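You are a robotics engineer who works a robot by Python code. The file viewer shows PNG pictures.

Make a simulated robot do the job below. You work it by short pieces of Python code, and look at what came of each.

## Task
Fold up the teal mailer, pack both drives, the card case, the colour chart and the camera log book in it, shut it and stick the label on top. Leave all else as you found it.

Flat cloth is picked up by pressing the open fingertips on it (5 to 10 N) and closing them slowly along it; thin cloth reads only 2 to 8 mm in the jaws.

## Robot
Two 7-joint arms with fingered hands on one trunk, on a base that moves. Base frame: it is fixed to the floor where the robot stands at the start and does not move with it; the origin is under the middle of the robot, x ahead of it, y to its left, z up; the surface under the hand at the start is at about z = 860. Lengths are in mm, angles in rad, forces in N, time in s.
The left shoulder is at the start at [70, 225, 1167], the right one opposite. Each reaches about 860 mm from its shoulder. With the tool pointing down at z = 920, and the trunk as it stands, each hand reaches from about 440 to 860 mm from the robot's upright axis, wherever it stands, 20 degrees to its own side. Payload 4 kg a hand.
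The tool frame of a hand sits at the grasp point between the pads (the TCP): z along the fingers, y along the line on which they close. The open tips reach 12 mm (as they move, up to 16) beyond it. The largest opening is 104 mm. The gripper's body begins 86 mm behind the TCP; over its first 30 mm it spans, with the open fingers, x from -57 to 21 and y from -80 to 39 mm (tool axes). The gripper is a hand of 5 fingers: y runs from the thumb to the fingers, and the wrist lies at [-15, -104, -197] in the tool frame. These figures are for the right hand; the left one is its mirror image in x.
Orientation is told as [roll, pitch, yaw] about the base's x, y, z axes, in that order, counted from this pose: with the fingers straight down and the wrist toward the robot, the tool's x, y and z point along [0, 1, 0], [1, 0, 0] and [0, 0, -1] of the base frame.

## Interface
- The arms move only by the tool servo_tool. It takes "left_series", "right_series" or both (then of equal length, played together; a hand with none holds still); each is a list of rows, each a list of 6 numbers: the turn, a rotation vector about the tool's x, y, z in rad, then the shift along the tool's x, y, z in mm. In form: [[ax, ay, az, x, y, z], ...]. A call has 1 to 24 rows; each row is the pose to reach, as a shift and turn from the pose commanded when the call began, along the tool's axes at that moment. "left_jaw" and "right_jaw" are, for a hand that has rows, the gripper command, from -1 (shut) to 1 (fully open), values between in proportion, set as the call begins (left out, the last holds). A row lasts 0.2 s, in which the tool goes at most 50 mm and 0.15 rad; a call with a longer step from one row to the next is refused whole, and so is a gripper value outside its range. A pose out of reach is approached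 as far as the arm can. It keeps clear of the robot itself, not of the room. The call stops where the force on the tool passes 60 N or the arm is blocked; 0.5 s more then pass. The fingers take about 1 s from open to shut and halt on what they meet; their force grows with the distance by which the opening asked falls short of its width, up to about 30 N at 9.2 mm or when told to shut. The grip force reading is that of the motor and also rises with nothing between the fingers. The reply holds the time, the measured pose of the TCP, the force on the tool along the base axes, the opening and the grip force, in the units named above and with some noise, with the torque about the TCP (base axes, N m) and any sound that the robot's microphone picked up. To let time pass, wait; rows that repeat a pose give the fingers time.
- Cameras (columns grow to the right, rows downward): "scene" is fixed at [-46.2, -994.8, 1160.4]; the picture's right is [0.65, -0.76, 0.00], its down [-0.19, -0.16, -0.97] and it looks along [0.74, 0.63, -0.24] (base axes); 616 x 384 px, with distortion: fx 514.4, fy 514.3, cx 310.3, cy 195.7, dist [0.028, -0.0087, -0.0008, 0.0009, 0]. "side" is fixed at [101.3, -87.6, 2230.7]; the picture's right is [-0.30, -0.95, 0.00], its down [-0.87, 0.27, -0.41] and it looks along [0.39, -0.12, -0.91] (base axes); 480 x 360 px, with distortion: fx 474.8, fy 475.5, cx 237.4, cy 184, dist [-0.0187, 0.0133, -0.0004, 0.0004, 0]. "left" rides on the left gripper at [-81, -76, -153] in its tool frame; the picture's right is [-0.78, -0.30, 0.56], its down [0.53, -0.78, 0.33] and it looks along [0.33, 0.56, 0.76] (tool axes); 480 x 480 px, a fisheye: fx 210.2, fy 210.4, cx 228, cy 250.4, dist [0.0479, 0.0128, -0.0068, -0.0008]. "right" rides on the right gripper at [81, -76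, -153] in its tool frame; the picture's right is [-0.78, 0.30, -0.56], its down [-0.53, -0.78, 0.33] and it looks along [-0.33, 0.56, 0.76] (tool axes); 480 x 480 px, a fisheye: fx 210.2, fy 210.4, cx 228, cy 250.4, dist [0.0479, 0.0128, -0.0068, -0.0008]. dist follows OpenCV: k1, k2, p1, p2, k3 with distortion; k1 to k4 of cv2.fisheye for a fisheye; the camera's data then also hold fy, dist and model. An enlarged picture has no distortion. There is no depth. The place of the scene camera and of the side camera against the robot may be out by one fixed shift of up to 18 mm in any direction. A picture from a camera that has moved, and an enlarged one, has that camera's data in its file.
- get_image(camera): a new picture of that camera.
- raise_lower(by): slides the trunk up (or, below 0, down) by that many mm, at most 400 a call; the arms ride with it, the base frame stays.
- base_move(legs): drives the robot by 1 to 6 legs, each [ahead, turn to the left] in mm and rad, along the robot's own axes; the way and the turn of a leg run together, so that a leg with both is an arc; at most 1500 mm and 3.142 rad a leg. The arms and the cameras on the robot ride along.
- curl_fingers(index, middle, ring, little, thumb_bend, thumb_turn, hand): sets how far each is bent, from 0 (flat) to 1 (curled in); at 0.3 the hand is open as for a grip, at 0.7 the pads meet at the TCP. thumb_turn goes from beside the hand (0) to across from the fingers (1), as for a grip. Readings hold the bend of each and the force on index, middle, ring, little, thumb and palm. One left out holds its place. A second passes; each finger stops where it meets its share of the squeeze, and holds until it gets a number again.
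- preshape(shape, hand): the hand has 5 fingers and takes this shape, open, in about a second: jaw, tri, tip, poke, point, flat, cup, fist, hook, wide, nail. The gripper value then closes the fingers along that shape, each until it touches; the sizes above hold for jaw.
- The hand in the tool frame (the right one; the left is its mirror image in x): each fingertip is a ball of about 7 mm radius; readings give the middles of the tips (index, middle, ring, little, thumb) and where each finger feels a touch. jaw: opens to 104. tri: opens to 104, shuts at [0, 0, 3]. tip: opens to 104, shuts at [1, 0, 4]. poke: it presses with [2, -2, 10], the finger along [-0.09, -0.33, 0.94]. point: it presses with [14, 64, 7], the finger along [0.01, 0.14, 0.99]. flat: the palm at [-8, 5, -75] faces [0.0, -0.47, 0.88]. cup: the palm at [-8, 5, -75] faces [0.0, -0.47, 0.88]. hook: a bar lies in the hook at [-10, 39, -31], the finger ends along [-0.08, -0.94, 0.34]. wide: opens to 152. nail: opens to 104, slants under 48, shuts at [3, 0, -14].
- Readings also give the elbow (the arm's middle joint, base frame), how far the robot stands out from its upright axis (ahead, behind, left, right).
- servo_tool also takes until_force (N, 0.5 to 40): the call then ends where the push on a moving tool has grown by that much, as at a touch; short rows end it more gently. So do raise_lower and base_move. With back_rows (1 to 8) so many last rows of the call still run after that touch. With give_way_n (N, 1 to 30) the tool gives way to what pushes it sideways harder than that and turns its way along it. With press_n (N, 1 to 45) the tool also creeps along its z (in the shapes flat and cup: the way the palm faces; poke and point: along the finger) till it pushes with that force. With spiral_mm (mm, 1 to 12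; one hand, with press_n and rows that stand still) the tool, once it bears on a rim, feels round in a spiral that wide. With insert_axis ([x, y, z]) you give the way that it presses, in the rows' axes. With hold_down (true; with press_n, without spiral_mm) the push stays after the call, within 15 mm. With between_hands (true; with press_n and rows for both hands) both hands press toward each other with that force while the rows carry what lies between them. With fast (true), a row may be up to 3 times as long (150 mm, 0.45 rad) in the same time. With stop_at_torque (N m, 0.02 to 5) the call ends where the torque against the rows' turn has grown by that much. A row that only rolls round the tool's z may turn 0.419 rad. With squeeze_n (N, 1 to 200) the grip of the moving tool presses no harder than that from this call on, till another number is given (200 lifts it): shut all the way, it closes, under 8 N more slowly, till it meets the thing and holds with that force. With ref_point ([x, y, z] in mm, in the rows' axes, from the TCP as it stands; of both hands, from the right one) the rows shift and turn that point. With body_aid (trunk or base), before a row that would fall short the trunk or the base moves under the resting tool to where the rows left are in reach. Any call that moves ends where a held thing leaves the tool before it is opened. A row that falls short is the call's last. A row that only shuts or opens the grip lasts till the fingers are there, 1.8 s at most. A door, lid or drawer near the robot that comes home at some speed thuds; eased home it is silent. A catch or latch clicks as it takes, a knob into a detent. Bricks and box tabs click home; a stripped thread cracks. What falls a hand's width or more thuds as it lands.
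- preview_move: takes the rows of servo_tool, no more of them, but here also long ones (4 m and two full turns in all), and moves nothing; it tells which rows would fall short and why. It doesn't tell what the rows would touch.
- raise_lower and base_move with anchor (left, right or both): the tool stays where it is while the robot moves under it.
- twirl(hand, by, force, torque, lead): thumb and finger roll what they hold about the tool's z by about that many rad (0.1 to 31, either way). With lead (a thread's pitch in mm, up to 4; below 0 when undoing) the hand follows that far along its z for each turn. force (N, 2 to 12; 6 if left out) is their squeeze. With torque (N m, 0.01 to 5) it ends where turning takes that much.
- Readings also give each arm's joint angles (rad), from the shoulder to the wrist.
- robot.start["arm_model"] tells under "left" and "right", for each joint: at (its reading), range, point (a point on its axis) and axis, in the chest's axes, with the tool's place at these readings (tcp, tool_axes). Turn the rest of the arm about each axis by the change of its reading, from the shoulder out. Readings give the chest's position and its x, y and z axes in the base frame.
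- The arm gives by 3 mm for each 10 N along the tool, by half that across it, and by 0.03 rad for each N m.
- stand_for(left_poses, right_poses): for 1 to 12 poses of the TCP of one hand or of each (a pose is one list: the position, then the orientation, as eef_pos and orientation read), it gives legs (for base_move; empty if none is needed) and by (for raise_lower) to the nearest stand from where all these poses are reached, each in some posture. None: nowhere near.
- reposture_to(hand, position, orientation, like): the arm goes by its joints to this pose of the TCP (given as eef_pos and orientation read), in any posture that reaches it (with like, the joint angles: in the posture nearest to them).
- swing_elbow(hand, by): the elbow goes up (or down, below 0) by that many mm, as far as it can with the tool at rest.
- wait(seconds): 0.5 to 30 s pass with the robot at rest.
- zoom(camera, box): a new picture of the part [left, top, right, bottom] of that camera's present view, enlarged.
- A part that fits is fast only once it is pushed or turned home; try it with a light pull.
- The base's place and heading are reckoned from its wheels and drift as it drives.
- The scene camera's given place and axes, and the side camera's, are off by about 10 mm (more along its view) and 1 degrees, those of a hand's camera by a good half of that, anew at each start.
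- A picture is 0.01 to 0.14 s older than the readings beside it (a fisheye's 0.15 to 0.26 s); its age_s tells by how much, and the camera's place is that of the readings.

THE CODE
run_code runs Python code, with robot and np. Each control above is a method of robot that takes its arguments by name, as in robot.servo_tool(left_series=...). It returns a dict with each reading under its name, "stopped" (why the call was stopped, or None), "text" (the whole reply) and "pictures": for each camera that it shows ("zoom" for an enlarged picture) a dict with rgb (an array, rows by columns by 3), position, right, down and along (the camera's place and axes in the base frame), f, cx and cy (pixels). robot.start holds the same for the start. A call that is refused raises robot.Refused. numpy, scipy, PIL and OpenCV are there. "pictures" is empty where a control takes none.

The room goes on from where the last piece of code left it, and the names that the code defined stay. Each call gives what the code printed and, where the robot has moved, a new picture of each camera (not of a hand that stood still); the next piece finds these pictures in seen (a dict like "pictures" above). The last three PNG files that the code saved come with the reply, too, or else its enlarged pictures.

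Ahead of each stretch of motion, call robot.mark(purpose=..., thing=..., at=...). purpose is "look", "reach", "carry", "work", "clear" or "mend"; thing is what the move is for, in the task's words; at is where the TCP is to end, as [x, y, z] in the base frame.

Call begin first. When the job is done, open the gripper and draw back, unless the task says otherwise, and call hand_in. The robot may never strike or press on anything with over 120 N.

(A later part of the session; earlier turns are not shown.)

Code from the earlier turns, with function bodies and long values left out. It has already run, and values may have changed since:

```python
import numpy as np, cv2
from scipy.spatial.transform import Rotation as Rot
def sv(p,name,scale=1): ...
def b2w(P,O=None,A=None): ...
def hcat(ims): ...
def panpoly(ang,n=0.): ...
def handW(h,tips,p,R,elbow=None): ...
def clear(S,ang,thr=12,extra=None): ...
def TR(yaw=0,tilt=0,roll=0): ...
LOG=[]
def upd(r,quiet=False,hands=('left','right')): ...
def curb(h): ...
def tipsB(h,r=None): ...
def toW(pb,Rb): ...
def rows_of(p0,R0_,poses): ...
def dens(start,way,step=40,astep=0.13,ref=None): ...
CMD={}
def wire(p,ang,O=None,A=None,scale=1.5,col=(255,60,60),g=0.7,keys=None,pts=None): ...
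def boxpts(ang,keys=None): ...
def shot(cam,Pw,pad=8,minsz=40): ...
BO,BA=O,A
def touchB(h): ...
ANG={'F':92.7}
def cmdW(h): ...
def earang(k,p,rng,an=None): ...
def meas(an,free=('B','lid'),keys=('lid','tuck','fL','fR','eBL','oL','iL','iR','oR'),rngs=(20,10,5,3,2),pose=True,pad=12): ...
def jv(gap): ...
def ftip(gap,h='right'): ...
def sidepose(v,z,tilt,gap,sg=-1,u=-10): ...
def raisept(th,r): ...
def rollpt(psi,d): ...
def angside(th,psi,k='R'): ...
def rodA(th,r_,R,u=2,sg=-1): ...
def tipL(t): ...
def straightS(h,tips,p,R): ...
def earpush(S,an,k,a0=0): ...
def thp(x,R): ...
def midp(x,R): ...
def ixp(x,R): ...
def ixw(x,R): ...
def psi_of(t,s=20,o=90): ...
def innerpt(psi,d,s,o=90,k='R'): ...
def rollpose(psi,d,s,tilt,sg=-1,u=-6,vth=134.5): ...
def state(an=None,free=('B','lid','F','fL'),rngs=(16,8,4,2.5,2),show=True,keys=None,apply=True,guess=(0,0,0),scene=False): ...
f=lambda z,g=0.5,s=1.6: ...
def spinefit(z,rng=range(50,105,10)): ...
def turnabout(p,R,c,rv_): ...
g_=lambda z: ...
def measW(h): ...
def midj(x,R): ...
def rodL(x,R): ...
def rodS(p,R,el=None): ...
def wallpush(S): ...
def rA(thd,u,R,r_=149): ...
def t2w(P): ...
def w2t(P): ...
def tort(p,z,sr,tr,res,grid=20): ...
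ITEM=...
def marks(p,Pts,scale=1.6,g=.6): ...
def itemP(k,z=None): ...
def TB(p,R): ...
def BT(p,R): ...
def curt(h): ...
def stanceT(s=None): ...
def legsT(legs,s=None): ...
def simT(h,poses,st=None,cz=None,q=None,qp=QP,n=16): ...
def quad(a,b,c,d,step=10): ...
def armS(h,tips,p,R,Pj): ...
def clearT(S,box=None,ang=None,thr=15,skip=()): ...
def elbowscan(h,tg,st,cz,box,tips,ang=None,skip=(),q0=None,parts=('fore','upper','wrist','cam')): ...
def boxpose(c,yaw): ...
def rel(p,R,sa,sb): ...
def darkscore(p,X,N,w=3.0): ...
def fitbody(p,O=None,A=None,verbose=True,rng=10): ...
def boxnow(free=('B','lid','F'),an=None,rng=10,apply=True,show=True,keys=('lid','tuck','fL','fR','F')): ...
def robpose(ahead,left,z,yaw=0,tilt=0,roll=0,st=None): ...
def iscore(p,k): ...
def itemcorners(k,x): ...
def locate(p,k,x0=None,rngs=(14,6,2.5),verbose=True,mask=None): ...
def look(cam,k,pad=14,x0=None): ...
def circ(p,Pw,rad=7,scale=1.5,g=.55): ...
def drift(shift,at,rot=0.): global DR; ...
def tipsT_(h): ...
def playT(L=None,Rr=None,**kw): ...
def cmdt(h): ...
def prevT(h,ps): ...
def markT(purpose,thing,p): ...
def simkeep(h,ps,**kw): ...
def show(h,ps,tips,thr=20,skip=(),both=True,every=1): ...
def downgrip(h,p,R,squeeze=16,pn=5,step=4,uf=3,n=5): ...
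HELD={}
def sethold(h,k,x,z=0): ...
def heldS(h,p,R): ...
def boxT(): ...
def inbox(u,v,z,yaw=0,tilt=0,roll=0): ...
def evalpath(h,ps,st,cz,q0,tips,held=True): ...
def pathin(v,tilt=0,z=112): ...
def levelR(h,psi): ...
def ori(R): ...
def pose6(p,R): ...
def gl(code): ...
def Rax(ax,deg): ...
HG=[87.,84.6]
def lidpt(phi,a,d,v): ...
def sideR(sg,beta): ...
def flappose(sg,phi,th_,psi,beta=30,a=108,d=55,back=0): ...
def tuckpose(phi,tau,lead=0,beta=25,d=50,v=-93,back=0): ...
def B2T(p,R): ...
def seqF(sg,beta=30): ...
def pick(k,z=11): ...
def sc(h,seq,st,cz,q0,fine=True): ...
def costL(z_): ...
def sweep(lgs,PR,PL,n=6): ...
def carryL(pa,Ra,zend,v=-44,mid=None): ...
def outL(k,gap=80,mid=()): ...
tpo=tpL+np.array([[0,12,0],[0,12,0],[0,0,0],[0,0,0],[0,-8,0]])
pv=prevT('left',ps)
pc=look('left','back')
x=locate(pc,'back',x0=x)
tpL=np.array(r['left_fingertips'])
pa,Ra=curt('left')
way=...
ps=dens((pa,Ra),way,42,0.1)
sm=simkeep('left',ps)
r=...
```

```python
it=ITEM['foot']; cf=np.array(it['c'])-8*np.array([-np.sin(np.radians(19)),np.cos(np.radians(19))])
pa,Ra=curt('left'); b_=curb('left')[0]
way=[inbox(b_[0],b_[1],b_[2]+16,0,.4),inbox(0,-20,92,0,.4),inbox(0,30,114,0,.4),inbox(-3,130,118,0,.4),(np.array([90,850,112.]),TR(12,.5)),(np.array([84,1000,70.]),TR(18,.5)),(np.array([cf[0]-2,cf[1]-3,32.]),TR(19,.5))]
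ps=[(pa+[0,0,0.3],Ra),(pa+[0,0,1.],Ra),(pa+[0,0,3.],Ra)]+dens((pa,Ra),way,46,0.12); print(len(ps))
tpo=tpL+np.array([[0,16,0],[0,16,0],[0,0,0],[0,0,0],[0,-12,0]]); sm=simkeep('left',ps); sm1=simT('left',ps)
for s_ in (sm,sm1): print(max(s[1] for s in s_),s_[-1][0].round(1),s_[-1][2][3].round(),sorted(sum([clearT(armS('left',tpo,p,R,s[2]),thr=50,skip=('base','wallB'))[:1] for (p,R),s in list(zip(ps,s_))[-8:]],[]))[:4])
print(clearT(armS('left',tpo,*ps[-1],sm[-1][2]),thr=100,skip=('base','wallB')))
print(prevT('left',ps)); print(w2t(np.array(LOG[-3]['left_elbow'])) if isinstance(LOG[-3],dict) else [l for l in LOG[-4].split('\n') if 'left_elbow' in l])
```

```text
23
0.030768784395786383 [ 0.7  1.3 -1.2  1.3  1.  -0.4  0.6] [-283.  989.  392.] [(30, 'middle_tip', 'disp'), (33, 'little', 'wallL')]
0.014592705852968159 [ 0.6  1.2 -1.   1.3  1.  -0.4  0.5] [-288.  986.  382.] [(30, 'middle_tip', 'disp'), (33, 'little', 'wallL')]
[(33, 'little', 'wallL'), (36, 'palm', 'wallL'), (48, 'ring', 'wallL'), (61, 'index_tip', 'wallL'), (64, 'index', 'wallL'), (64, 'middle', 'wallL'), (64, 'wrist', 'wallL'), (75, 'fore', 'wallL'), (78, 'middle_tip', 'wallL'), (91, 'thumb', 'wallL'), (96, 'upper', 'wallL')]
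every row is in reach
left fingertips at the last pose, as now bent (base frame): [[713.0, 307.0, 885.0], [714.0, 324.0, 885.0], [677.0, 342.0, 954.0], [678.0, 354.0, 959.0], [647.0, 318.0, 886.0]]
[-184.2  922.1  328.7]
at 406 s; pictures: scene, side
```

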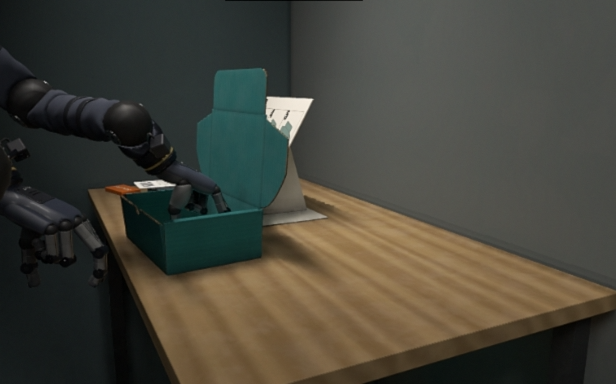

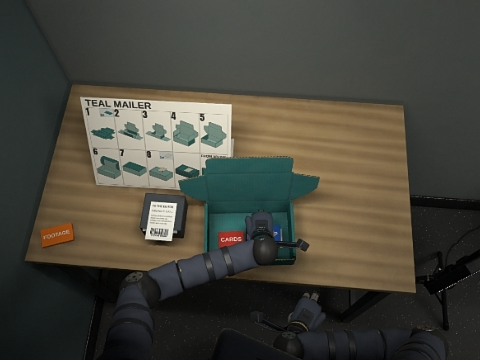

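```python
markT('clear','BACKUP drive',inbox(0,30,114)[0]); CMD.clear(); HELD.pop('left',None)
r=playT(ps[:8],None,jaw={'left':jv(79)},quiet=True); print(r['stopped'],curb('left')[0].round(1))
if not r['stopped']:
    markT('reach','FOOTAGE drive',[*cf,11]); r=playT(ps[8:],None); print(w2t(np.array(r['left_elbow'])).round())
    pc=look('left','foot'); x=locate(pc,'foot'); print(curt('left')[0].round(1),tipsT_('left').round(1)[[0,1,4]].tolist()); sv(marks(pc,t2w(itemcorners('foot',x)),1.3),'a.png')
```

```text
None [ -0.5  26.6 114.5]
t=413.4 stopped=None
  L [ 18.1 563.   28.5] F [ 0.9 -0.6  0.3] gap 80.4 ff [0.1, 0.0, 0.0, 0.0, 0.0, 0.1] q [ 0.67  1.23 -1.19  1.24  1.07 -0.41  0.53]
  R [-227.4 -134.5   29.7] F [ 0.4  0.3 -0.7] gap 72.2 ff [0.0, 0.0, 0.1, 0.0, 0.0, 0.1] q [ 0.43  0.6  -1.59  2.22 -0.21 -1.99  2.05]
[-280.  983.  387.]
foot left [  83.2 1056.7   19.8] d [ 0.  -0.7  0.7] n 33 med 0.08
[  87.  1047.    28.2] [[133.5, 1053.1, 24.9], [129.1, 1070.2, 24.9], [41.6, 1031.5, 24.4]]
at 413 s; pictures: scene, left, side, a.png
```

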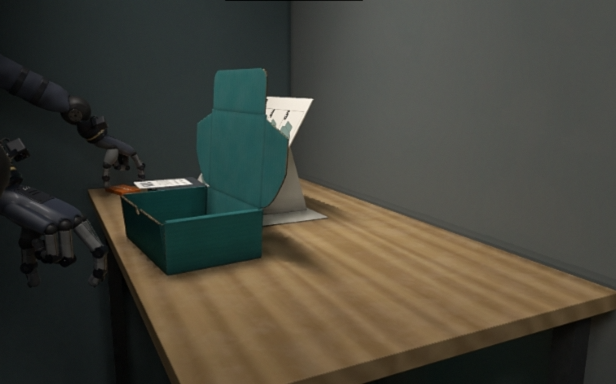

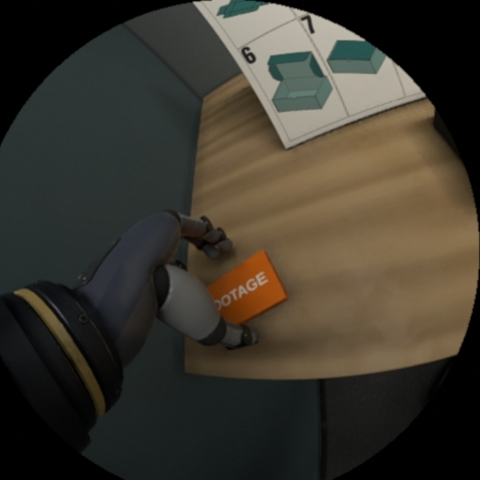

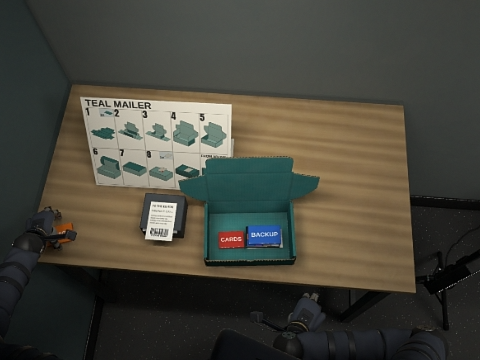

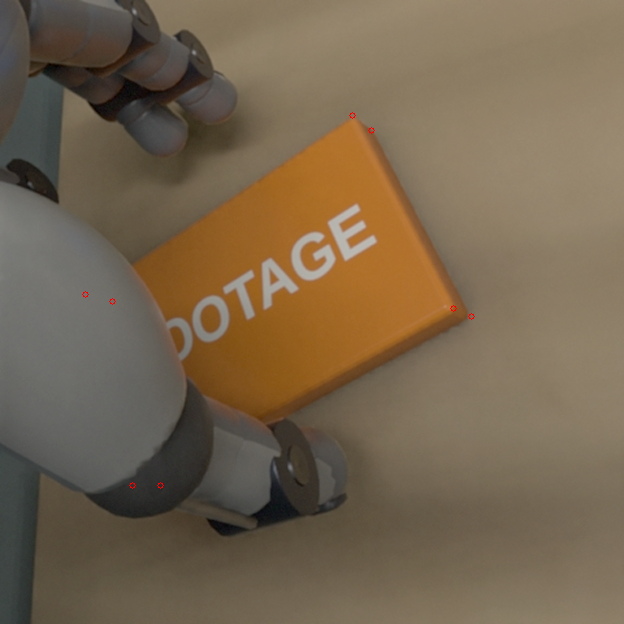

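```python
cf=x[:2]-5*np.array([-np.sin(np.radians(19)),np.cos(np.radians(19))])
r=downgrip('left',[cf[0],cf[1],7],TR(x[2],0.3,0),squeeze=11,pn=3.5,n=5,step=5)
print(r['left_touch'],r['left_fingertips'],r['left_finger_force'])
pc=look('left','foot'); x=locate(pc,'foot',x0=x)
sethold('left','foot',x); print(HELD['left'][1].round(1)[[0,2]])
tpL=np.array(r['left_fingertips']); pa,Ra=curt('left')
way=carryL(pa,Ra,43,v=-48,mid=[(np.array([84,1010,50.]),TR(18,.4)),(np.array([90,870,110.]),TR(12,.4))])
ps=dens((pa,Ra),way,42,0.1); print(len(ps)); sm=simkeep('left',ps)
print(max(s[1] for s in sm),sorted(sum([clearT({**armS('left',tpL,p,R,s[2]),**heldS('left',p,R)},thr=30,skip=('base','wallB'))[:1] for (p,R),s in zip(ps,sm)],[]))[:4])
print(prevT('left',ps))
sv(marks(pc,t2w(itemcorners('foot',x)),1.3),'a.png')
```

```text
down: stopped in row 5 (left hand): the force on the tool changed by as much [  83.8 1051.7   12.3] [0.0, 0.7, 0.0, 0.0, 0.1, 0.0] [ 8.9  8.9 68.1 73.5  8.6]
t=417.7 stopped=None
  L [ 15.4 567.2  11.5] F [-0.2 -0.   3.7] gap 50.5 ff [5.0, 5.4, 0.1, 0.0, 12.4, 0.1] q [ 0.65  1.19 -1.19  1.18  1.1  -0.38  0.51]
[  83.9 1051.    11.2] [[117.0, 1052.7, 7.1], [111.2, 1070.0, 7.0], [68.9, 1070.8, 73.6], [63.8, 1081.9, 79.3], [51.7, 1039.2, 8.0]] [[112.2, 1051.2, 6.8], [106.3, 1068.5, 6.6], None, None, [54.7, 1039.6, 6.7]]
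[[-9.4, 26.7, 4.5], [8.9, 27.0, 4.7], None, None, [-0.8, -31.3, 4.4]] [[-9.6, 31.7, 4.2], [8.7, 32.1, 4.3], [23.6, -7.2, -62.5], [35.7, -8.2, -68.2], [-0.1, -34.3, 3.1]] 10.7
foot left [  82.9 1056.6   19.6] d [-0.3 -0.8  0.5] n 30 med 0.05
[[ 52.1  28.   -0.6]
 [-40.8 -26.1  -0.5]]
21
0.01854167521772508 [(21, 'index_tip', 'oL'), (21, 'item', 'iL'), (22, 'item', 'iL'), (24, 'item', 'iL')]
every row is in reach
left fingertips at the last pose, as now bent (base frame): [[527.0, -281.0, 915.0], [532.0, -265.0, 915.0], [498.0, -238.0, 981.0], [501.0, -227.0, 987.0], [466.0, -254.0, 916.0]]
at 418 s; pictures: scene, left, side, a.png
```

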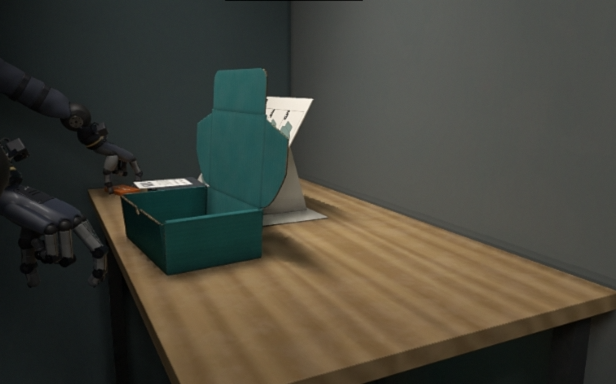

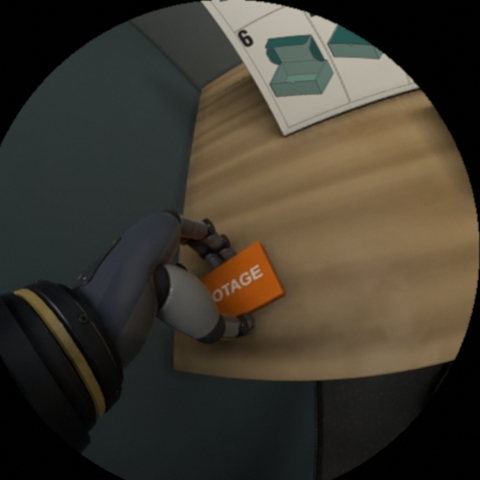

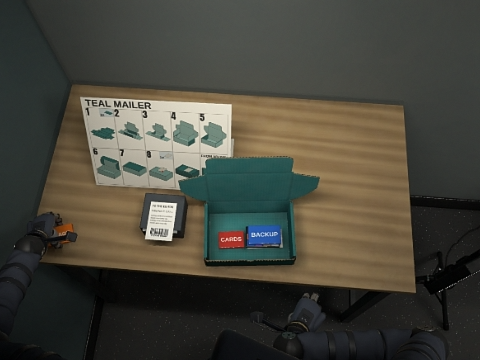

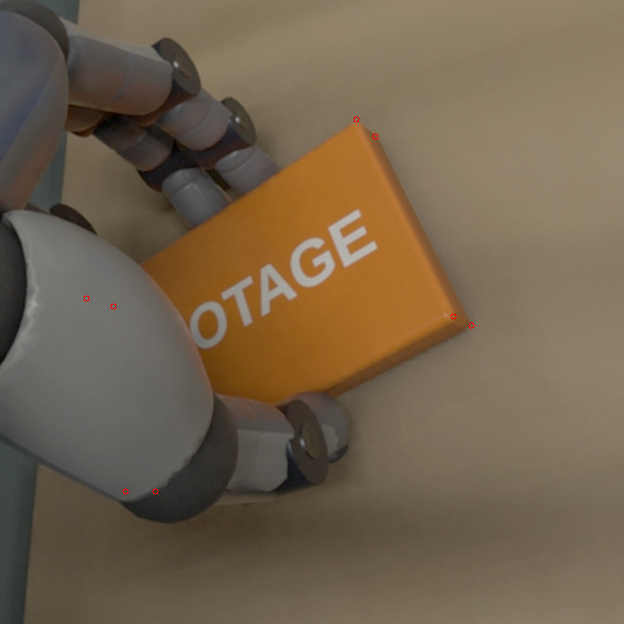

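```python
markT('carry','FOOTAGE drive',inbox(0,-48,43)[0])
CMD.clear(); r=playT(ps,None,quiet=True); print(r['stopped'],curb('left')[0].round(1),r['left_finger_gap'],r['left_finger forces'],r['left_touch'],r['left_wrist_force'])
if not r['stopped'] and np.linalg.norm(curb('left')[0]-[0,-48,57])<8:
    CMD.clear(); r=playT(dens(curt('left'),[inbox(0,-48,38,0,.4)],4.5,0.05),None,until_force=2); CMD.clear(); print(r['left_touch'],tipsT_('left')[:,2].round(1))
```

```text
None [ -1.7 -47.5  60.5] 49.9 [6.2, 4.8, 0.1, 0.0, 10.8, 0.0] [[-8.9, 26.8, 3.5], [8.6, 26.4, 4.0], None, None, [-0.7, -28.5, 3.0]] [0.2, 0.2, -0.5]
t=423.9 stopped=stopped in row 5 (left hand): the force on the tool changed by as much as was asked; the commanded pose now lies on the row's line, as far along as the tool got
  L [  0.7 -48.9  45.4] F [ 0.5 -0.2  0. ] gap 50.3 ff [6.0, 5.0, 0.0, 0.0, 10.9, 0.1] q [ 0.77  0.15 -1.34  1.51  0.15 -1.4   1.32]
  R [-227.3 -134.9   29.5] F [-0.6 -0.5 -0.4] gap 72.2 ff [0.0, 0.0, 0.1, 0.1, 0.0, 0.0] q [ 0.43  0.6  -1.59  2.22 -0.21 -1.99  2.05]
[[-9.2, 27.3, 3.9], [7.8, 26.1, 3.5], None, None, [-1.5, -29.3, 2.8]] [ 41.2  41.1 111.  116.3  42.1]
at 424 s; pictures: scene, left, side
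```

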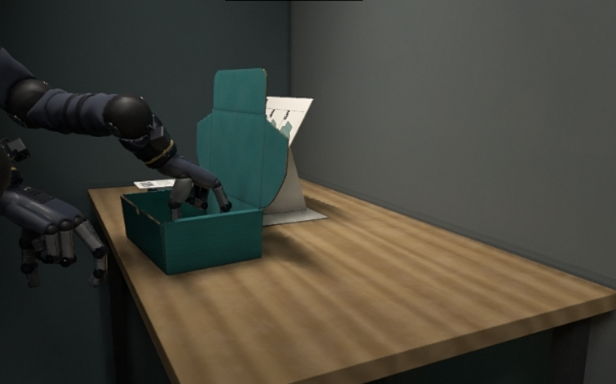

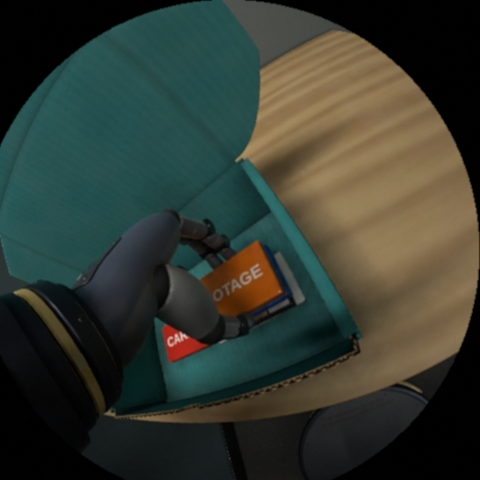

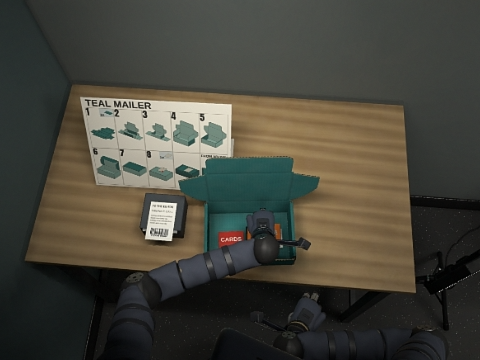

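```python
def tritips(h,gap):
    T_=np.array([[8.5,gap/2+7,3.9],[-8.7,gap/2+7,4.1],[-25,-6,-62],[-36,-7,-67],[0,-gap/2-7.5,3.1]])
    return T_*[-1,1,1] if h=='left' else T_
def angs(phi,th_=0,tau=0,**k): return {**ANG,'lid':180-phi-ANG['B'],'fL':th_,'fR':th_,'tuck':tau,**k}
HG[:]=[88.,84.6]
def cb(h,gap,pose,an,thr=25,skip=()):
    S_=handW(h,tritips(h,gap),*pose); return [(round(d),n,k) for d,n,k in sorted(clear(S_,an,thr)) if (n,k) not in skip]
def tipskip(k): return [(n,k) for n in ('index_tip','middle_tip','thumb_tip')]
print('tuck')
for phi,tau,lead in [(94,0,0),(88,20,10),(82,50,5),(80,80,0),(80,115,-10),(88,78,0)]:
    P=tuckpose(phi,tau,lead); print(phi,tau,P[0].round(),cb('right',2.8,P,angs(phi,0,tau),skip=tipskip('tuck'))[:4])
print('flap')
for a_,d_ in ((108,55),(95,57)):
  for phi,th_,psi,beta in [(90,0,0,20),(88,15,22,20),(86,50,45,20),(84,92,68,20),(70,92,68,20),(56,92,68,20),(56,92,68,10),(56,92,68,0),(50,92,68,10),(50,92,68,0)]:
    P=flappose(-1,phi,th_,psi,beta,a_,d_); print(a_,phi,th_,beta,P[0].round(),cb('right',2.8,P,angs(phi,th_,78),skip=tipskip('fR'))[:4])
```

```text
tuck
94 0 [103. -96. 295.] [(4, 'index', 'tuck'), (4, 'middle', 'tuck'), (4, 'thumb', 'tuck')]
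88 20 [ 63. -96. 291.] [(2, 'index', 'tuck'), (4, 'middle', 'tuck'), (5, 'thumb', 'tuck')]
82 50 [ 22. -96. 269.] [(3, 'index', 'tuck'), (4, 'middle', 'tuck'), (5, 'thumb', 'tuck')]
80 80 [  9. -96. 241.] [(4, 'thumb', 'tuck'), (4, 'index', 'tuck'), (4, 'middle', 'tuck')]
80 115 [ 18. -96. 212.] [(3, 'thumb', 'tuck'), (4, 'middle', 'tuck'), (7, 'index', 'tuck')]
88 78 [ 32. -96. 252.] [(4, 'thumb', 'tuck'), (4, 'index', 'tuck'), (4, 'middle', 'tuck')]
flap
108 90 0 20 [  88. -173.  194.] [(4, 'index', 'fR'), (4, 'middle', 'fR'), (4, 'thumb', 'fR')]
108 88 15 20 [  69. -171.  193.] [(2, 'middle', 'fR'), (3, 'index', 'fR'), (6, 'thumb', 'fR')]
108 86 50 20 [  36. -153.  191.] [(3, 'thumb', 'fR'), (5, 'index', 'fR'), (5, 'middle', 'fR')]
108 84 92 20 [  19. -114.  187.] [(-2, 'thumb', 'fR'), (6, 'index', 'fR'), (9, 'middle', 'fR')]
108 70 92 20 [  -4. -114.  168.] [(-2, 'thumb', 'fR'), (6, 'index', 'fR'), (9, 'middle', 'fR')]
108 56 92 20 [ -21. -114.  145.] [(-2, 'thumb', 'fR'), (6, 'index', 'fR'), (9, 'middle', 'fR'), (12, 'thumb', 'tuck')]
108 56 92 10 [ -21. -114.  144.] [(-2, 'thumb', 'fR'), (6, 'index', 'fR'), (8, 'middle', 'fR'), (21, 'thumb', 'tuck')]
108 56 92 0 [ -21. -114.  143.] [(-2, 'thumb', 'fR'), (7, 'index', 'fR'), (8, 'middle', 'fR'), (15, 'little', 'oR')]
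108 50 92 10 [ -27. -114.  133.] [(-2, 'thumb', 'fR'), (6, 'index', 'fR'), (8, 'middle', 'fR'), (15, 'thumb', 'tuck')]
108 50 92 0 [ -27. -114.  132.] [(-2, 'thumb', 'fR'), (6, 'little_tip', 'oR'), (7, 'little_tip', 'F'), (7, 'little', 'oR')]
95 90 0 20 [  88. -175.  181.] [(4, 'index', 'fR'), (4, 'middle', 'fR'), (4, 'thumb', 'fR')]
95 88 15 20 [  69. -173.  180.] [(2, 'middle', 'fR'), (3, 'index', 'fR'), (6, 'thumb', 'fR')]
95 86 50 20 [  35. -154.  178.] [(3, 'thumb', 'fR'), (5, 'index', 'fR'), (5, 'middle', 'fR')]
95 84 92 20 [  18. -114.  174.] [(-2, 'thumb', 'fR'), (6, 'index', 'fR'), (9, 'middle', 'fR')]
95 70 92 20 [  -1. -114.  156.] [(-2, 'thumb', 'fR'), (6, 'index', 'fR'), (9, 'middle', 'fR')]
95 56 92 20 [ -15. -114.  133.] [(-2, 'thumb', 'fR'), (6, 'index', 'fR'), (9, 'middle', 'fR'), (20, 'thumb', 'tuck')]
95 56 92 10 [ -16. -114.  132.] [(-2, 'thumb', 'fR'), (6, 'index', 'fR'), (8, 'middle', 'fR'), (16, 'little', 'oR')]
95 56 92 0 [ -16. -114.  132.] [(-2, 'thumb', 'fR'), (4, 'little_tip', 'oR'), (4, 'little_tip', 'sR'), (6, 'little', 'oR')]
95 50 92 10 [ -20. -114.  121.] [(-2, 'thumb', 'fR'), (6, 'index', 'fR'), (8, 'little_tip', 'oR'), (8, 'little_tip', 'sR')]
95 50 92 0 [ -20. -114.  121.] [(-2, 'thumb', 'fR'), (-2, 'little_tip', 'oR'), (0, 'little_tip', 'sR'), (2, 'little_tip', 'eFR')]
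at 424 s; pictures: none, as the robot has not moved
```

```python
pa,Ra=curt('left'); b_=curb('left')[0]
psL0=[(pa+[0,0,0.3],Ra),(pa+[0,0,1.],Ra),(pa+[0,0,3.],Ra)]+dens((pa,Ra),[inbox(b_[0],b_[1],b_[2]+16,0,.4),inbox(-3,-15,100,0,.4),inbox(-8,30,125,0,.4)],45,0.12)
AL=B2T(*flappose(1,91,0,0,20,108,58,back=55)); AR=B2T(*tuckpose(94.3,0,0,back=48))
def mixR(Ra_,Rb_,f): return Rot.from_rotvec(Rot.from_matrix(Rb_@Ra_.T).as_rotvec()*f).as_matrix()@Ra_
psL=dens(psL0[-1],[(inbox(-5,140,160)[0],mixR(psL0[-1][1],AL[1],.35)),(inbox(25,245,205)[0],mixR(psL0[-1][1],AL[1],.8)),AL],42,0.12)
pr0,Rr0=curt('right')
psR=dens((pr0,Rr0),[(inbox(-190,-190,150)[0],mixR(Rr0,AR[1],.2)),(inbox(-30,-205,290)[0],mixR(Rr0,AR[1],.7)),(inbox(70,-175,320)[0],mixR(Rr0,AR[1],.95)),AR],42,0.12)
print(len(psL0),len(psL),len(psR))
for h,ps_,gap in (('left',psL0+psL,70),('right',psR,50)):
    sm=simkeep(h,ps_); print(h,max(s[1] for s in sm),sm[-1][0].round(1),sm[-1][2][3].round(),sorted(sum([clearT(armS(h,tritips(h,gap),p,R,s[2]),thr=40,skip=('base','wallB'))[:1] for (p,R),s in zip(ps_,sm)],[]))[:5])
    print(prevT(h,ps_))
seqT=[tuckpose(94.3,0),tuckpose(90,15,6),tuckpose(84,45,6),tuckpose(80,80,0),tuckpose(80,115,-5)]
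print(prevT('right',psR[::2]+[AR]+[B2T(*x) for x in seqT]))
```

```text
8 12 15
left 0.029330413691804665 [ 0.5  0.9 -0.7  1.4  2.3 -0.6 -0. ] [-237.  936.  308.] [(32, 'middle', 'B'), (32, 'middle', 'B'), (32, 'middle', 'B'), (32, 'middle_tip', 'fL'), (32, 'middle_tip', 'fL')]
every row is in reach
left fingertips at the last pose, as now bent (base frame): [[689.0, -38.0, 1080.0], [691.0, -32.0, 1064.0], [676.0, 47.0, 1073.0], [676.0, 56.0, 1063.0], [627.0, -16.0, 1073.0]]
right 95.59771037571448 [ 1.   0.9 -1.   1.6  1.8 -0.6  0.7] [-98.  -8. 373.] [(34, 'index_tip', 'tuck'), (40, 'index_tip', 'tuck')]
right hand would fall short: row 3, 4, 5, 6, 7, 8, 9, 10, 11, 12 (row 3: joint 4 at its end (1 is at the shoulder); short by 12.0 mm and 0.017 rad; another posture of the arm reaches the last pose; with body_aid the robot looks for a place from which the rows are in reach)
right fingertips at the last pose, as now bent (base frame): [[619.0, -385.0, 1180.0], [616.0, -392.0, 1164.0], [552.0, -438.0, 1178.0], [548.0, -447.0, 1170.0], [534.0, -366.0, 1178.0]]
right hand would fall short: row 2, 3, 4, 5, 6 (row 2: joint 4 at its end (1 is at the shoulder); short by 12.0 mm and 0.017 rad; another posture of the arm reaches the last pose; with body_aid the robot looks for a place from which the rows are in reach)
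right fingertips at the last pose, as now bent (base frame): [[479.0, -301.0, 1107.0], [490.0, -312.0, 1115.0], [490.0, -375.0, 1066.0], [494.0, -387.0, 1069.0], [527.0, -319.0, 1036.0]]
at 424 s; pictures: scene, side
```

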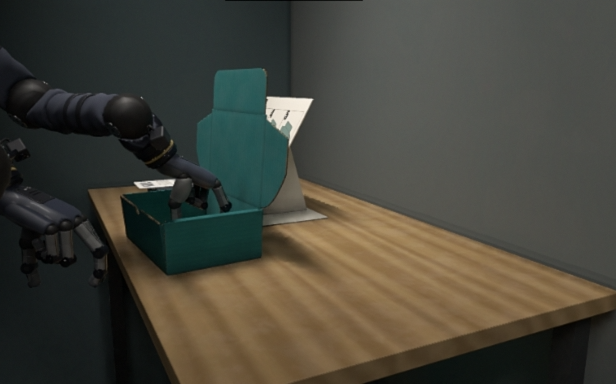

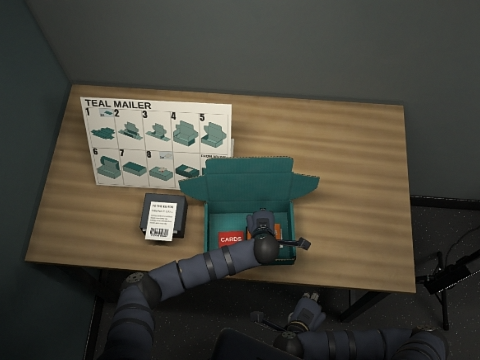

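```python
psR=dens((pr0,Rr0),[(inbox(-130,-215,85)[0],mixR(Rr0,AR[1],.25)),(inbox(-15,-235,215)[0],mixR(Rr0,AR[1],.7)),(inbox(55,-200,312)[0],mixR(Rr0,AR[1],.95)),AR],42,0.12)
sm=simkeep('right',psR); print(len(psR),max(s[1] for s in sm),max(s[0][3] for s in sm),sm[-1][0].round(1),sm[-1][2][3].round(),sorted(sum([clearT(armS('right',tritips('right',50),p,R,s[2]),thr=40,skip=('base','wallB'))[:1] for (p,R),s in zip(psR,sm)],[]))[:5])
pv=prevT('right',psR+[B2T(*x) for x in seqT]); print(pv)
print(robot.preview_move(left_series=rows_of(*cmdW('left'),[toW(*TB(*x)) for x in [psL0[-1]]+psL+[psL[-1]]*(len(psR)-len(psL))]),right_series=rows_of(*cmdW('right'),[toW(*TB(*x)) for x in [(pr0,Rr0)]+psR]))['text'][:200])
```

```text
14 0.02058943790910531 2.3429970305345993 [ 1.1  1.  -1.2  1.6  2.  -0.5  0.6] [-94. -15. 400.] [(34, 'index_tip', 'tuck')]
every row is in reach
right fingertips at the last pose, as now bent (base frame): [[479.0, -301.0, 1107.0], [490.0, -312.0, 1115.0], [490.0, -375.0, 1066.0], [494.0, -387.0, 1069.0], [527.0, -319.0, 1036.0]]
every row is in reach
left fingertips at the last pose, as now bent (base frame): [[689.0, -38.0, 1080.0], [691.0, -32.0, 1064.0], [676.0, 47.0, 1073.0], [676.0, 56.0, 1063.0], [627.0, -16.0, 1073.0]]
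at 424 s; pictures: scene, side
```

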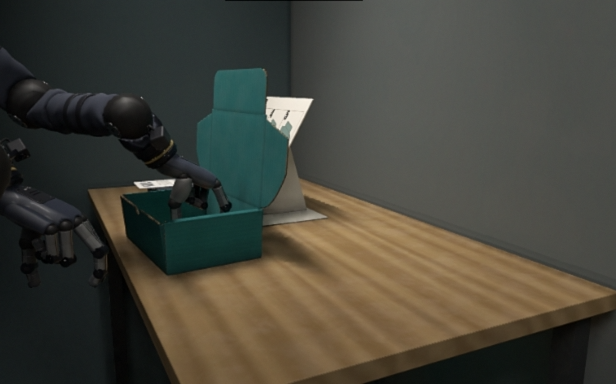

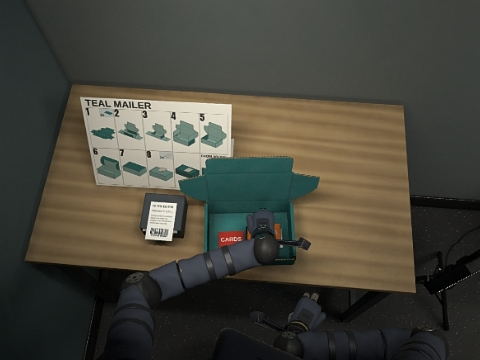

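```python
markT('clear','FOOTAGE drive',psL0[-1][0]); CMD.clear(); HELD.pop('left',None)
r=playT(psL0,None,jaw={'left':jv(72)},quiet=True); print(r['stopped'],curb('left')[0].round(1))
if not r['stopped']:
    markT('reach','mailer lid tuck',B2T(*tuckpose(94.3,0))[0])
    r=playT(psL+[psL[-1]]*(len(psR)-len(psL)),psR,jaw={'left':jv(36),'right':jv(36)}); print(AL[0].round(),curt('left')[0].round(),AR[0].round(),curt('right')[0].round())
    sdn=boxnow(show=False); print(boxT())
    Pt=np.array(panpoly(ANG)['tuck']); pr=shot('right',b2w(Pt[:4]),25,120); pl=shot('left',b2w(np.array(panpoly(ANG)['fL'])[4:]),15,100)
    sv(hcat([wire(sdn,ANG,BO,BA,1.5),wire(pr,ANG,BO,BA,1.2),wire(pl,ANG,BO,BA,1.2)]),'a.png')
```

```text
None [ -9.4  31.  125.2]
t=430.9 stopped=None
  L [ 89.9 229.  211.6] F [0.3 0.6 0.1] gap 37.4 ff [0.0, 0.0, 0.1, 0.1, 0.0, 0.0] q [ 0.52  0.88 -0.63  1.39  2.22 -0.67  0.01]
  R [ 105.  -138.9  318.2] F [-1.   0.2 -0.8] gap 35.8 ff [0.0, 0.1, 0.0, 0.0, 0.1, 0.0] q [ 1.08  0.93 -1.14  1.59  1.92 -0.52  0.66]
[191. 721. 213.] [191. 722. 211.] [242. 356. 315.] [241. 357. 318.]
body: moved [0.1 0.1] 0.01 deg n [np.int64(39), np.int64(24), np.int64(24)] med 0.40
fit: shift(box) [0. 0. 0.] turn 0.00 {'B': (85.3, 0), 'lid': (0.5, 2), 'F': (83.6, 35)} n 138 med 0.41
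(np.float64(123.56253259670149), np.float64(484.98783023098133), np.float64(5.5706678804650185))
at 431 s; pictures: scene, right, left, side, a.png
```

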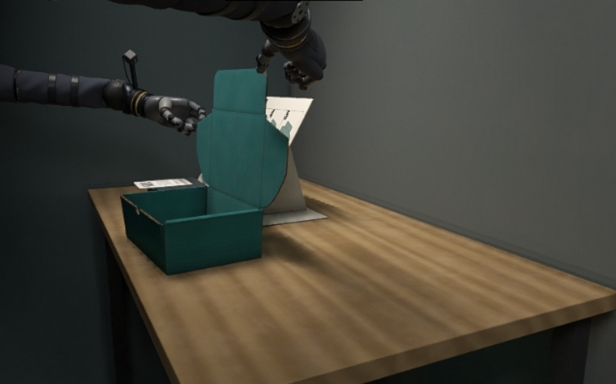

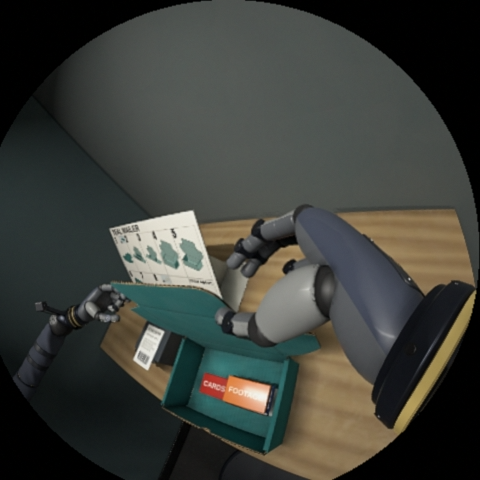

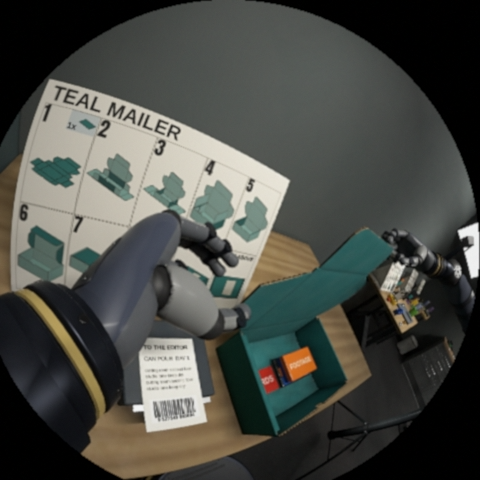

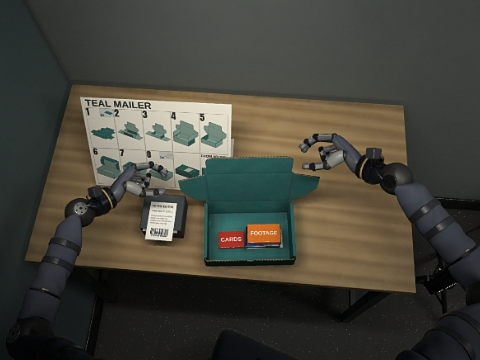

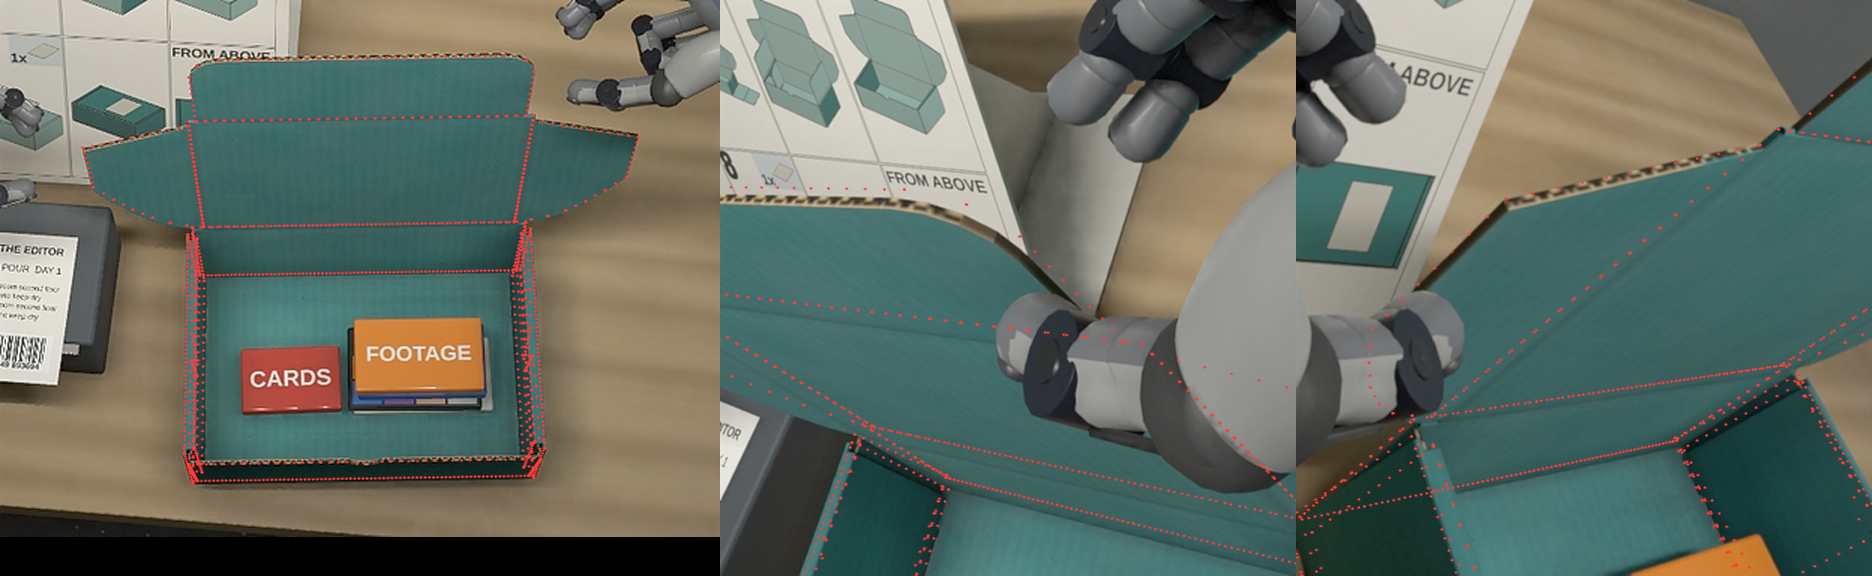

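```python
def sh(P,d): return P[0]+np.array(d,float),P[1]
P0=sh(tuckpose(94.3,0),[-2,0,0])
ps=dens(cmdt('right'),[B2T(*P0)],18,0.1)
r=playT(None,ps,quiet=True); print(r['stopped'],curb('right')[0].round(1),P0[0].round(1),r['right_finger forces'])
if not r['stopped'] and max(r['right_finger forces'])<1:
    r=playT(None,[ps[-1]],jaw={'right':-1},squeeze_n=18); print(tipsB('right').round(1)[[0,1,4]].tolist() if 'tipsB' in globals() else '',[None if t_ is None else np.round(t_,1).tolist() for t_ in touchB('right')],r['right_fingertips'])
    pr=shot('right',t2w(curt('right')[0]),60,120); sv(wire(pr,ANG,BO,BA,1.3),'a.png')
```

```text
None [102.7 -96.  293.2] [101.8 -96.2 294.5] [0.1, 0.1, 0.0, 0.1, 0.0, 0.0]
t=433.2 stopped=None
  L [ 90.1 229.  211.5] F [-1.5  0.1  0.5] gap 37.4 ff [0.1, 0.0, 0.0, 0.1, 0.0, 0.0] q [ 0.53  0.89 -0.63  1.39  2.22 -0.67  0.02]
  R [101.9 -96.9 295.4] F [ 0.2 -0.7 -0.3] gap 24.7 ff [0.1, 0.1, 0.0, 0.1, 0.0, 0.1] q [ 1.11  0.87 -1.26  1.61  1.8  -0.41  0.79]
[[121.5, -90.1, 299.0], [120.0, -97.1, 283.9], [82.7, -93.9, 296.0]] [] [[7.5, 19.2, 4.0], [-9.2, 18.9, 4.0], [-24.6, -6.3, -55.0], [-37.6, -7.6, -62.0], [0.4, -19.2, 3.1]]
at 434 s; pictures: scene, right, side, a.png
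```

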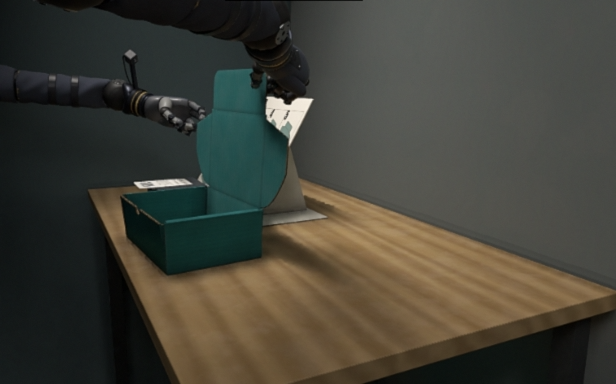

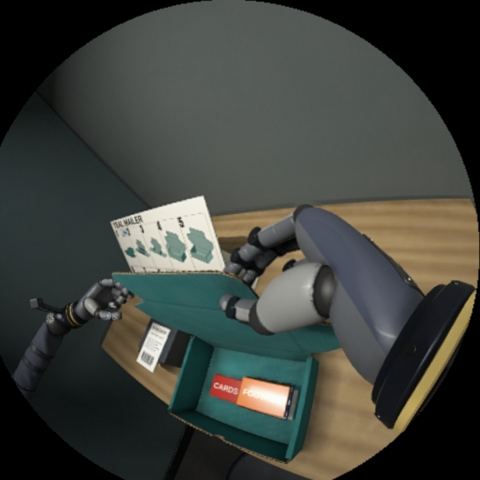

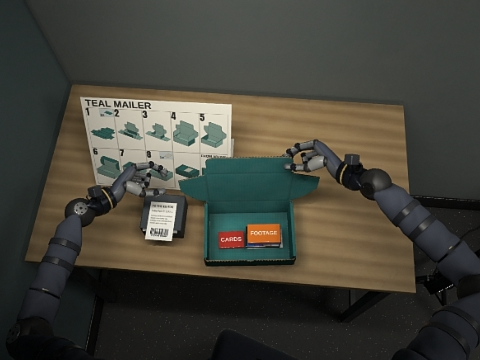

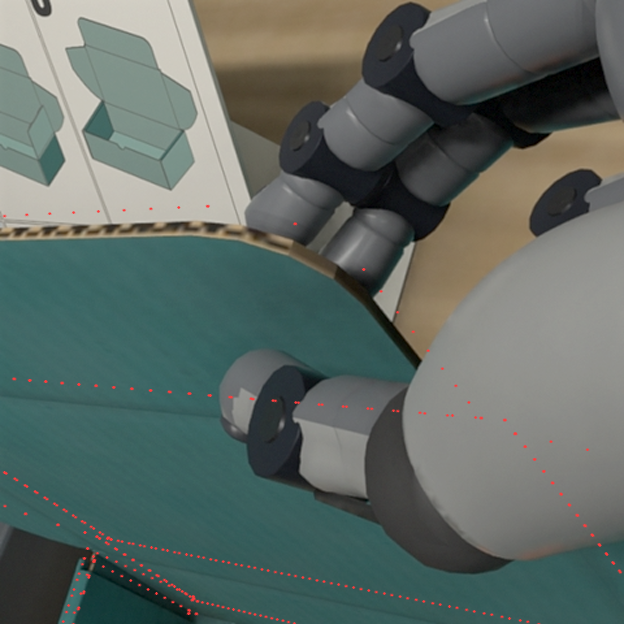

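```python
r=robot.wait(seconds=0.5); upd(r,quiet=True); print(r['right_finger_gap'],r['right_finger forces'],r['right_mean force'],tipsB('right').round(1)[[0,1,4]].tolist(),[None if t_ is None else np.round(t_,1).tolist() for t_ in touchB('right')],r['right_fingertips'])
def arcT(keys,n):
    keys=np.array(keys,float); s_=np.r_[0,np.cumsum(np.abs(np.diff(90-keys[:,0]+keys[:,1]+keys[:,2])))]; out=[]
    for x_ in np.linspace(0,s_[-1],n+1)[1:]:
        phi,tau,lead=[np.interp(x_,s_,keys[:,i]) for i in range(3)]; out.append(B2T(*sh(tuckpose(phi,tau,lead),[-2,0,0])))
    return out
psT=arcT([(94.3,0,0),(91,14,6),(85,45,5),(80,80,0),(80,115,-3)],17); print(prevT('right',psT))
```

```text
0.0 [1.5, 0.1, 0.1, 0.0, 1.4, 0.1] [0.12, -0.61, -0.2] [[108.6, -89.3, 301.2], [108.9, -97.8, 285.2], [92.8, -94.9, 295.1]] [[103.4, -89.1, 301.6], None, None, None, [100.5, -94.7, 294.5]] [[9.1, 6.3, 4.6], [-8.9, 7.8, 3.6], [-24.6, -6.3, -55.0], [-37.6, -7.6, -62.0], [0.1, -9.0, 2.6]]
every row is in reach
right fingertips at the last pose, as now bent (base frame): [[496.0, -305.0, 1072.0], [506.0, -316.0, 1082.0], [489.0, -374.0, 1064.0], [492.0, -387.0, 1067.0], [508.0, -314.0, 1063.0]]
at 434 s; pictures: scene, right, side
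```

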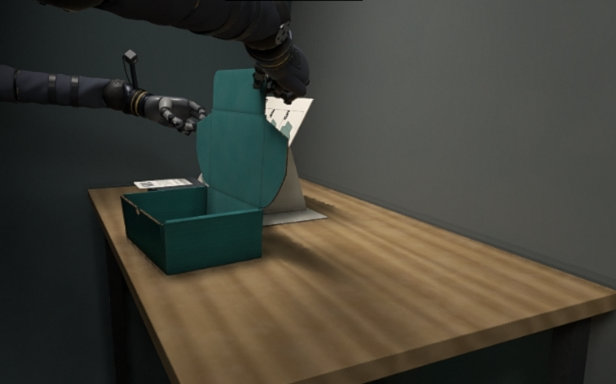

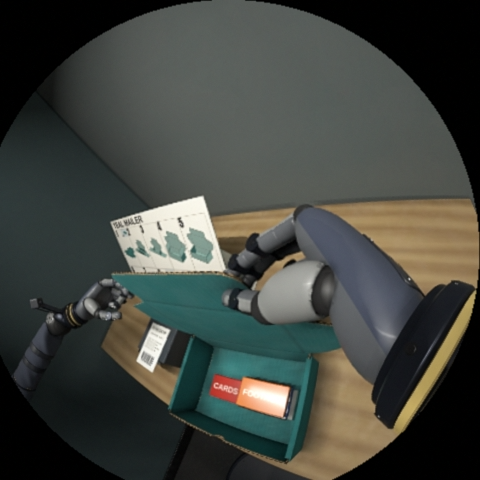

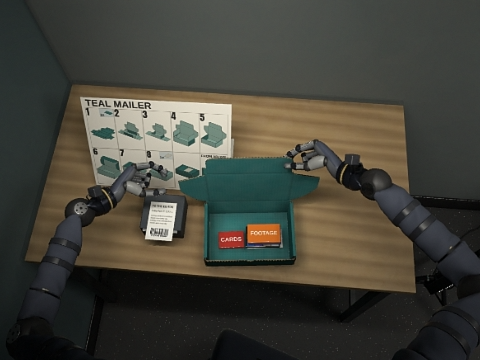

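```python
print(r['right_finger_force'])
markT('work','mailer lid tuck',psT[-1][0]); c0=cmdt('right')
r=playT(None,[c0,c0]+psT[:6]); print(r['right_finger_force'],tipsB('right').round(1)[[0,1,4]].tolist(),[None if t_ is None else np.round(t_,1).tolist() for t_ in touchB('right')],r['right_fingertips'])
an=angs(86,0,36); pz=shot('scene',boxpts(an),6); pt=shot('side',boxpts(an),14); sv(hcat([wire(pz,an,BO,BA,1.5),wire(pt,an,BO,BA,1.5)]),'a.png')
```

```text
12.7
t=436.4 stopped=None
  L [ 89.5 231.1 211.9] F [ 0.3  0.4 -0.1] gap 37.4 ff [0.0, 0.0, 0.1, 0.1, 0.1, 0.1] q [ 0.53  0.89 -0.63  1.4   2.22 -0.67  0.01]
  R [ 46.7 -98.7 288.6] F [-0.9 -0.1  7.6] gap 0.0 ff [10.7, 8.0, 0.0, 0.1, 17.5, 0.0] q [ 0.27  0.58 -0.37  1.77  2.06 -0.4  -0.56]
17.8 [[51.3, -91.1, 300.3], [56.5, -99.4, 285.9], [42.5, -94.9, 287.1]] [[47.2, -90.5, 298.2], [51.2, -99.8, 283.4], None, None, [46.4, -95.7, 287.9]] [[8.6, 11.1, 4.5], [-7.9, 5.7, 3.0], [-25.0, -5.9, -64.4], [-36.5, -6.4, -71.5], [3.0, -4.2, 2.8]]
at 436 s; pictures: scene, right, side, a.png
```

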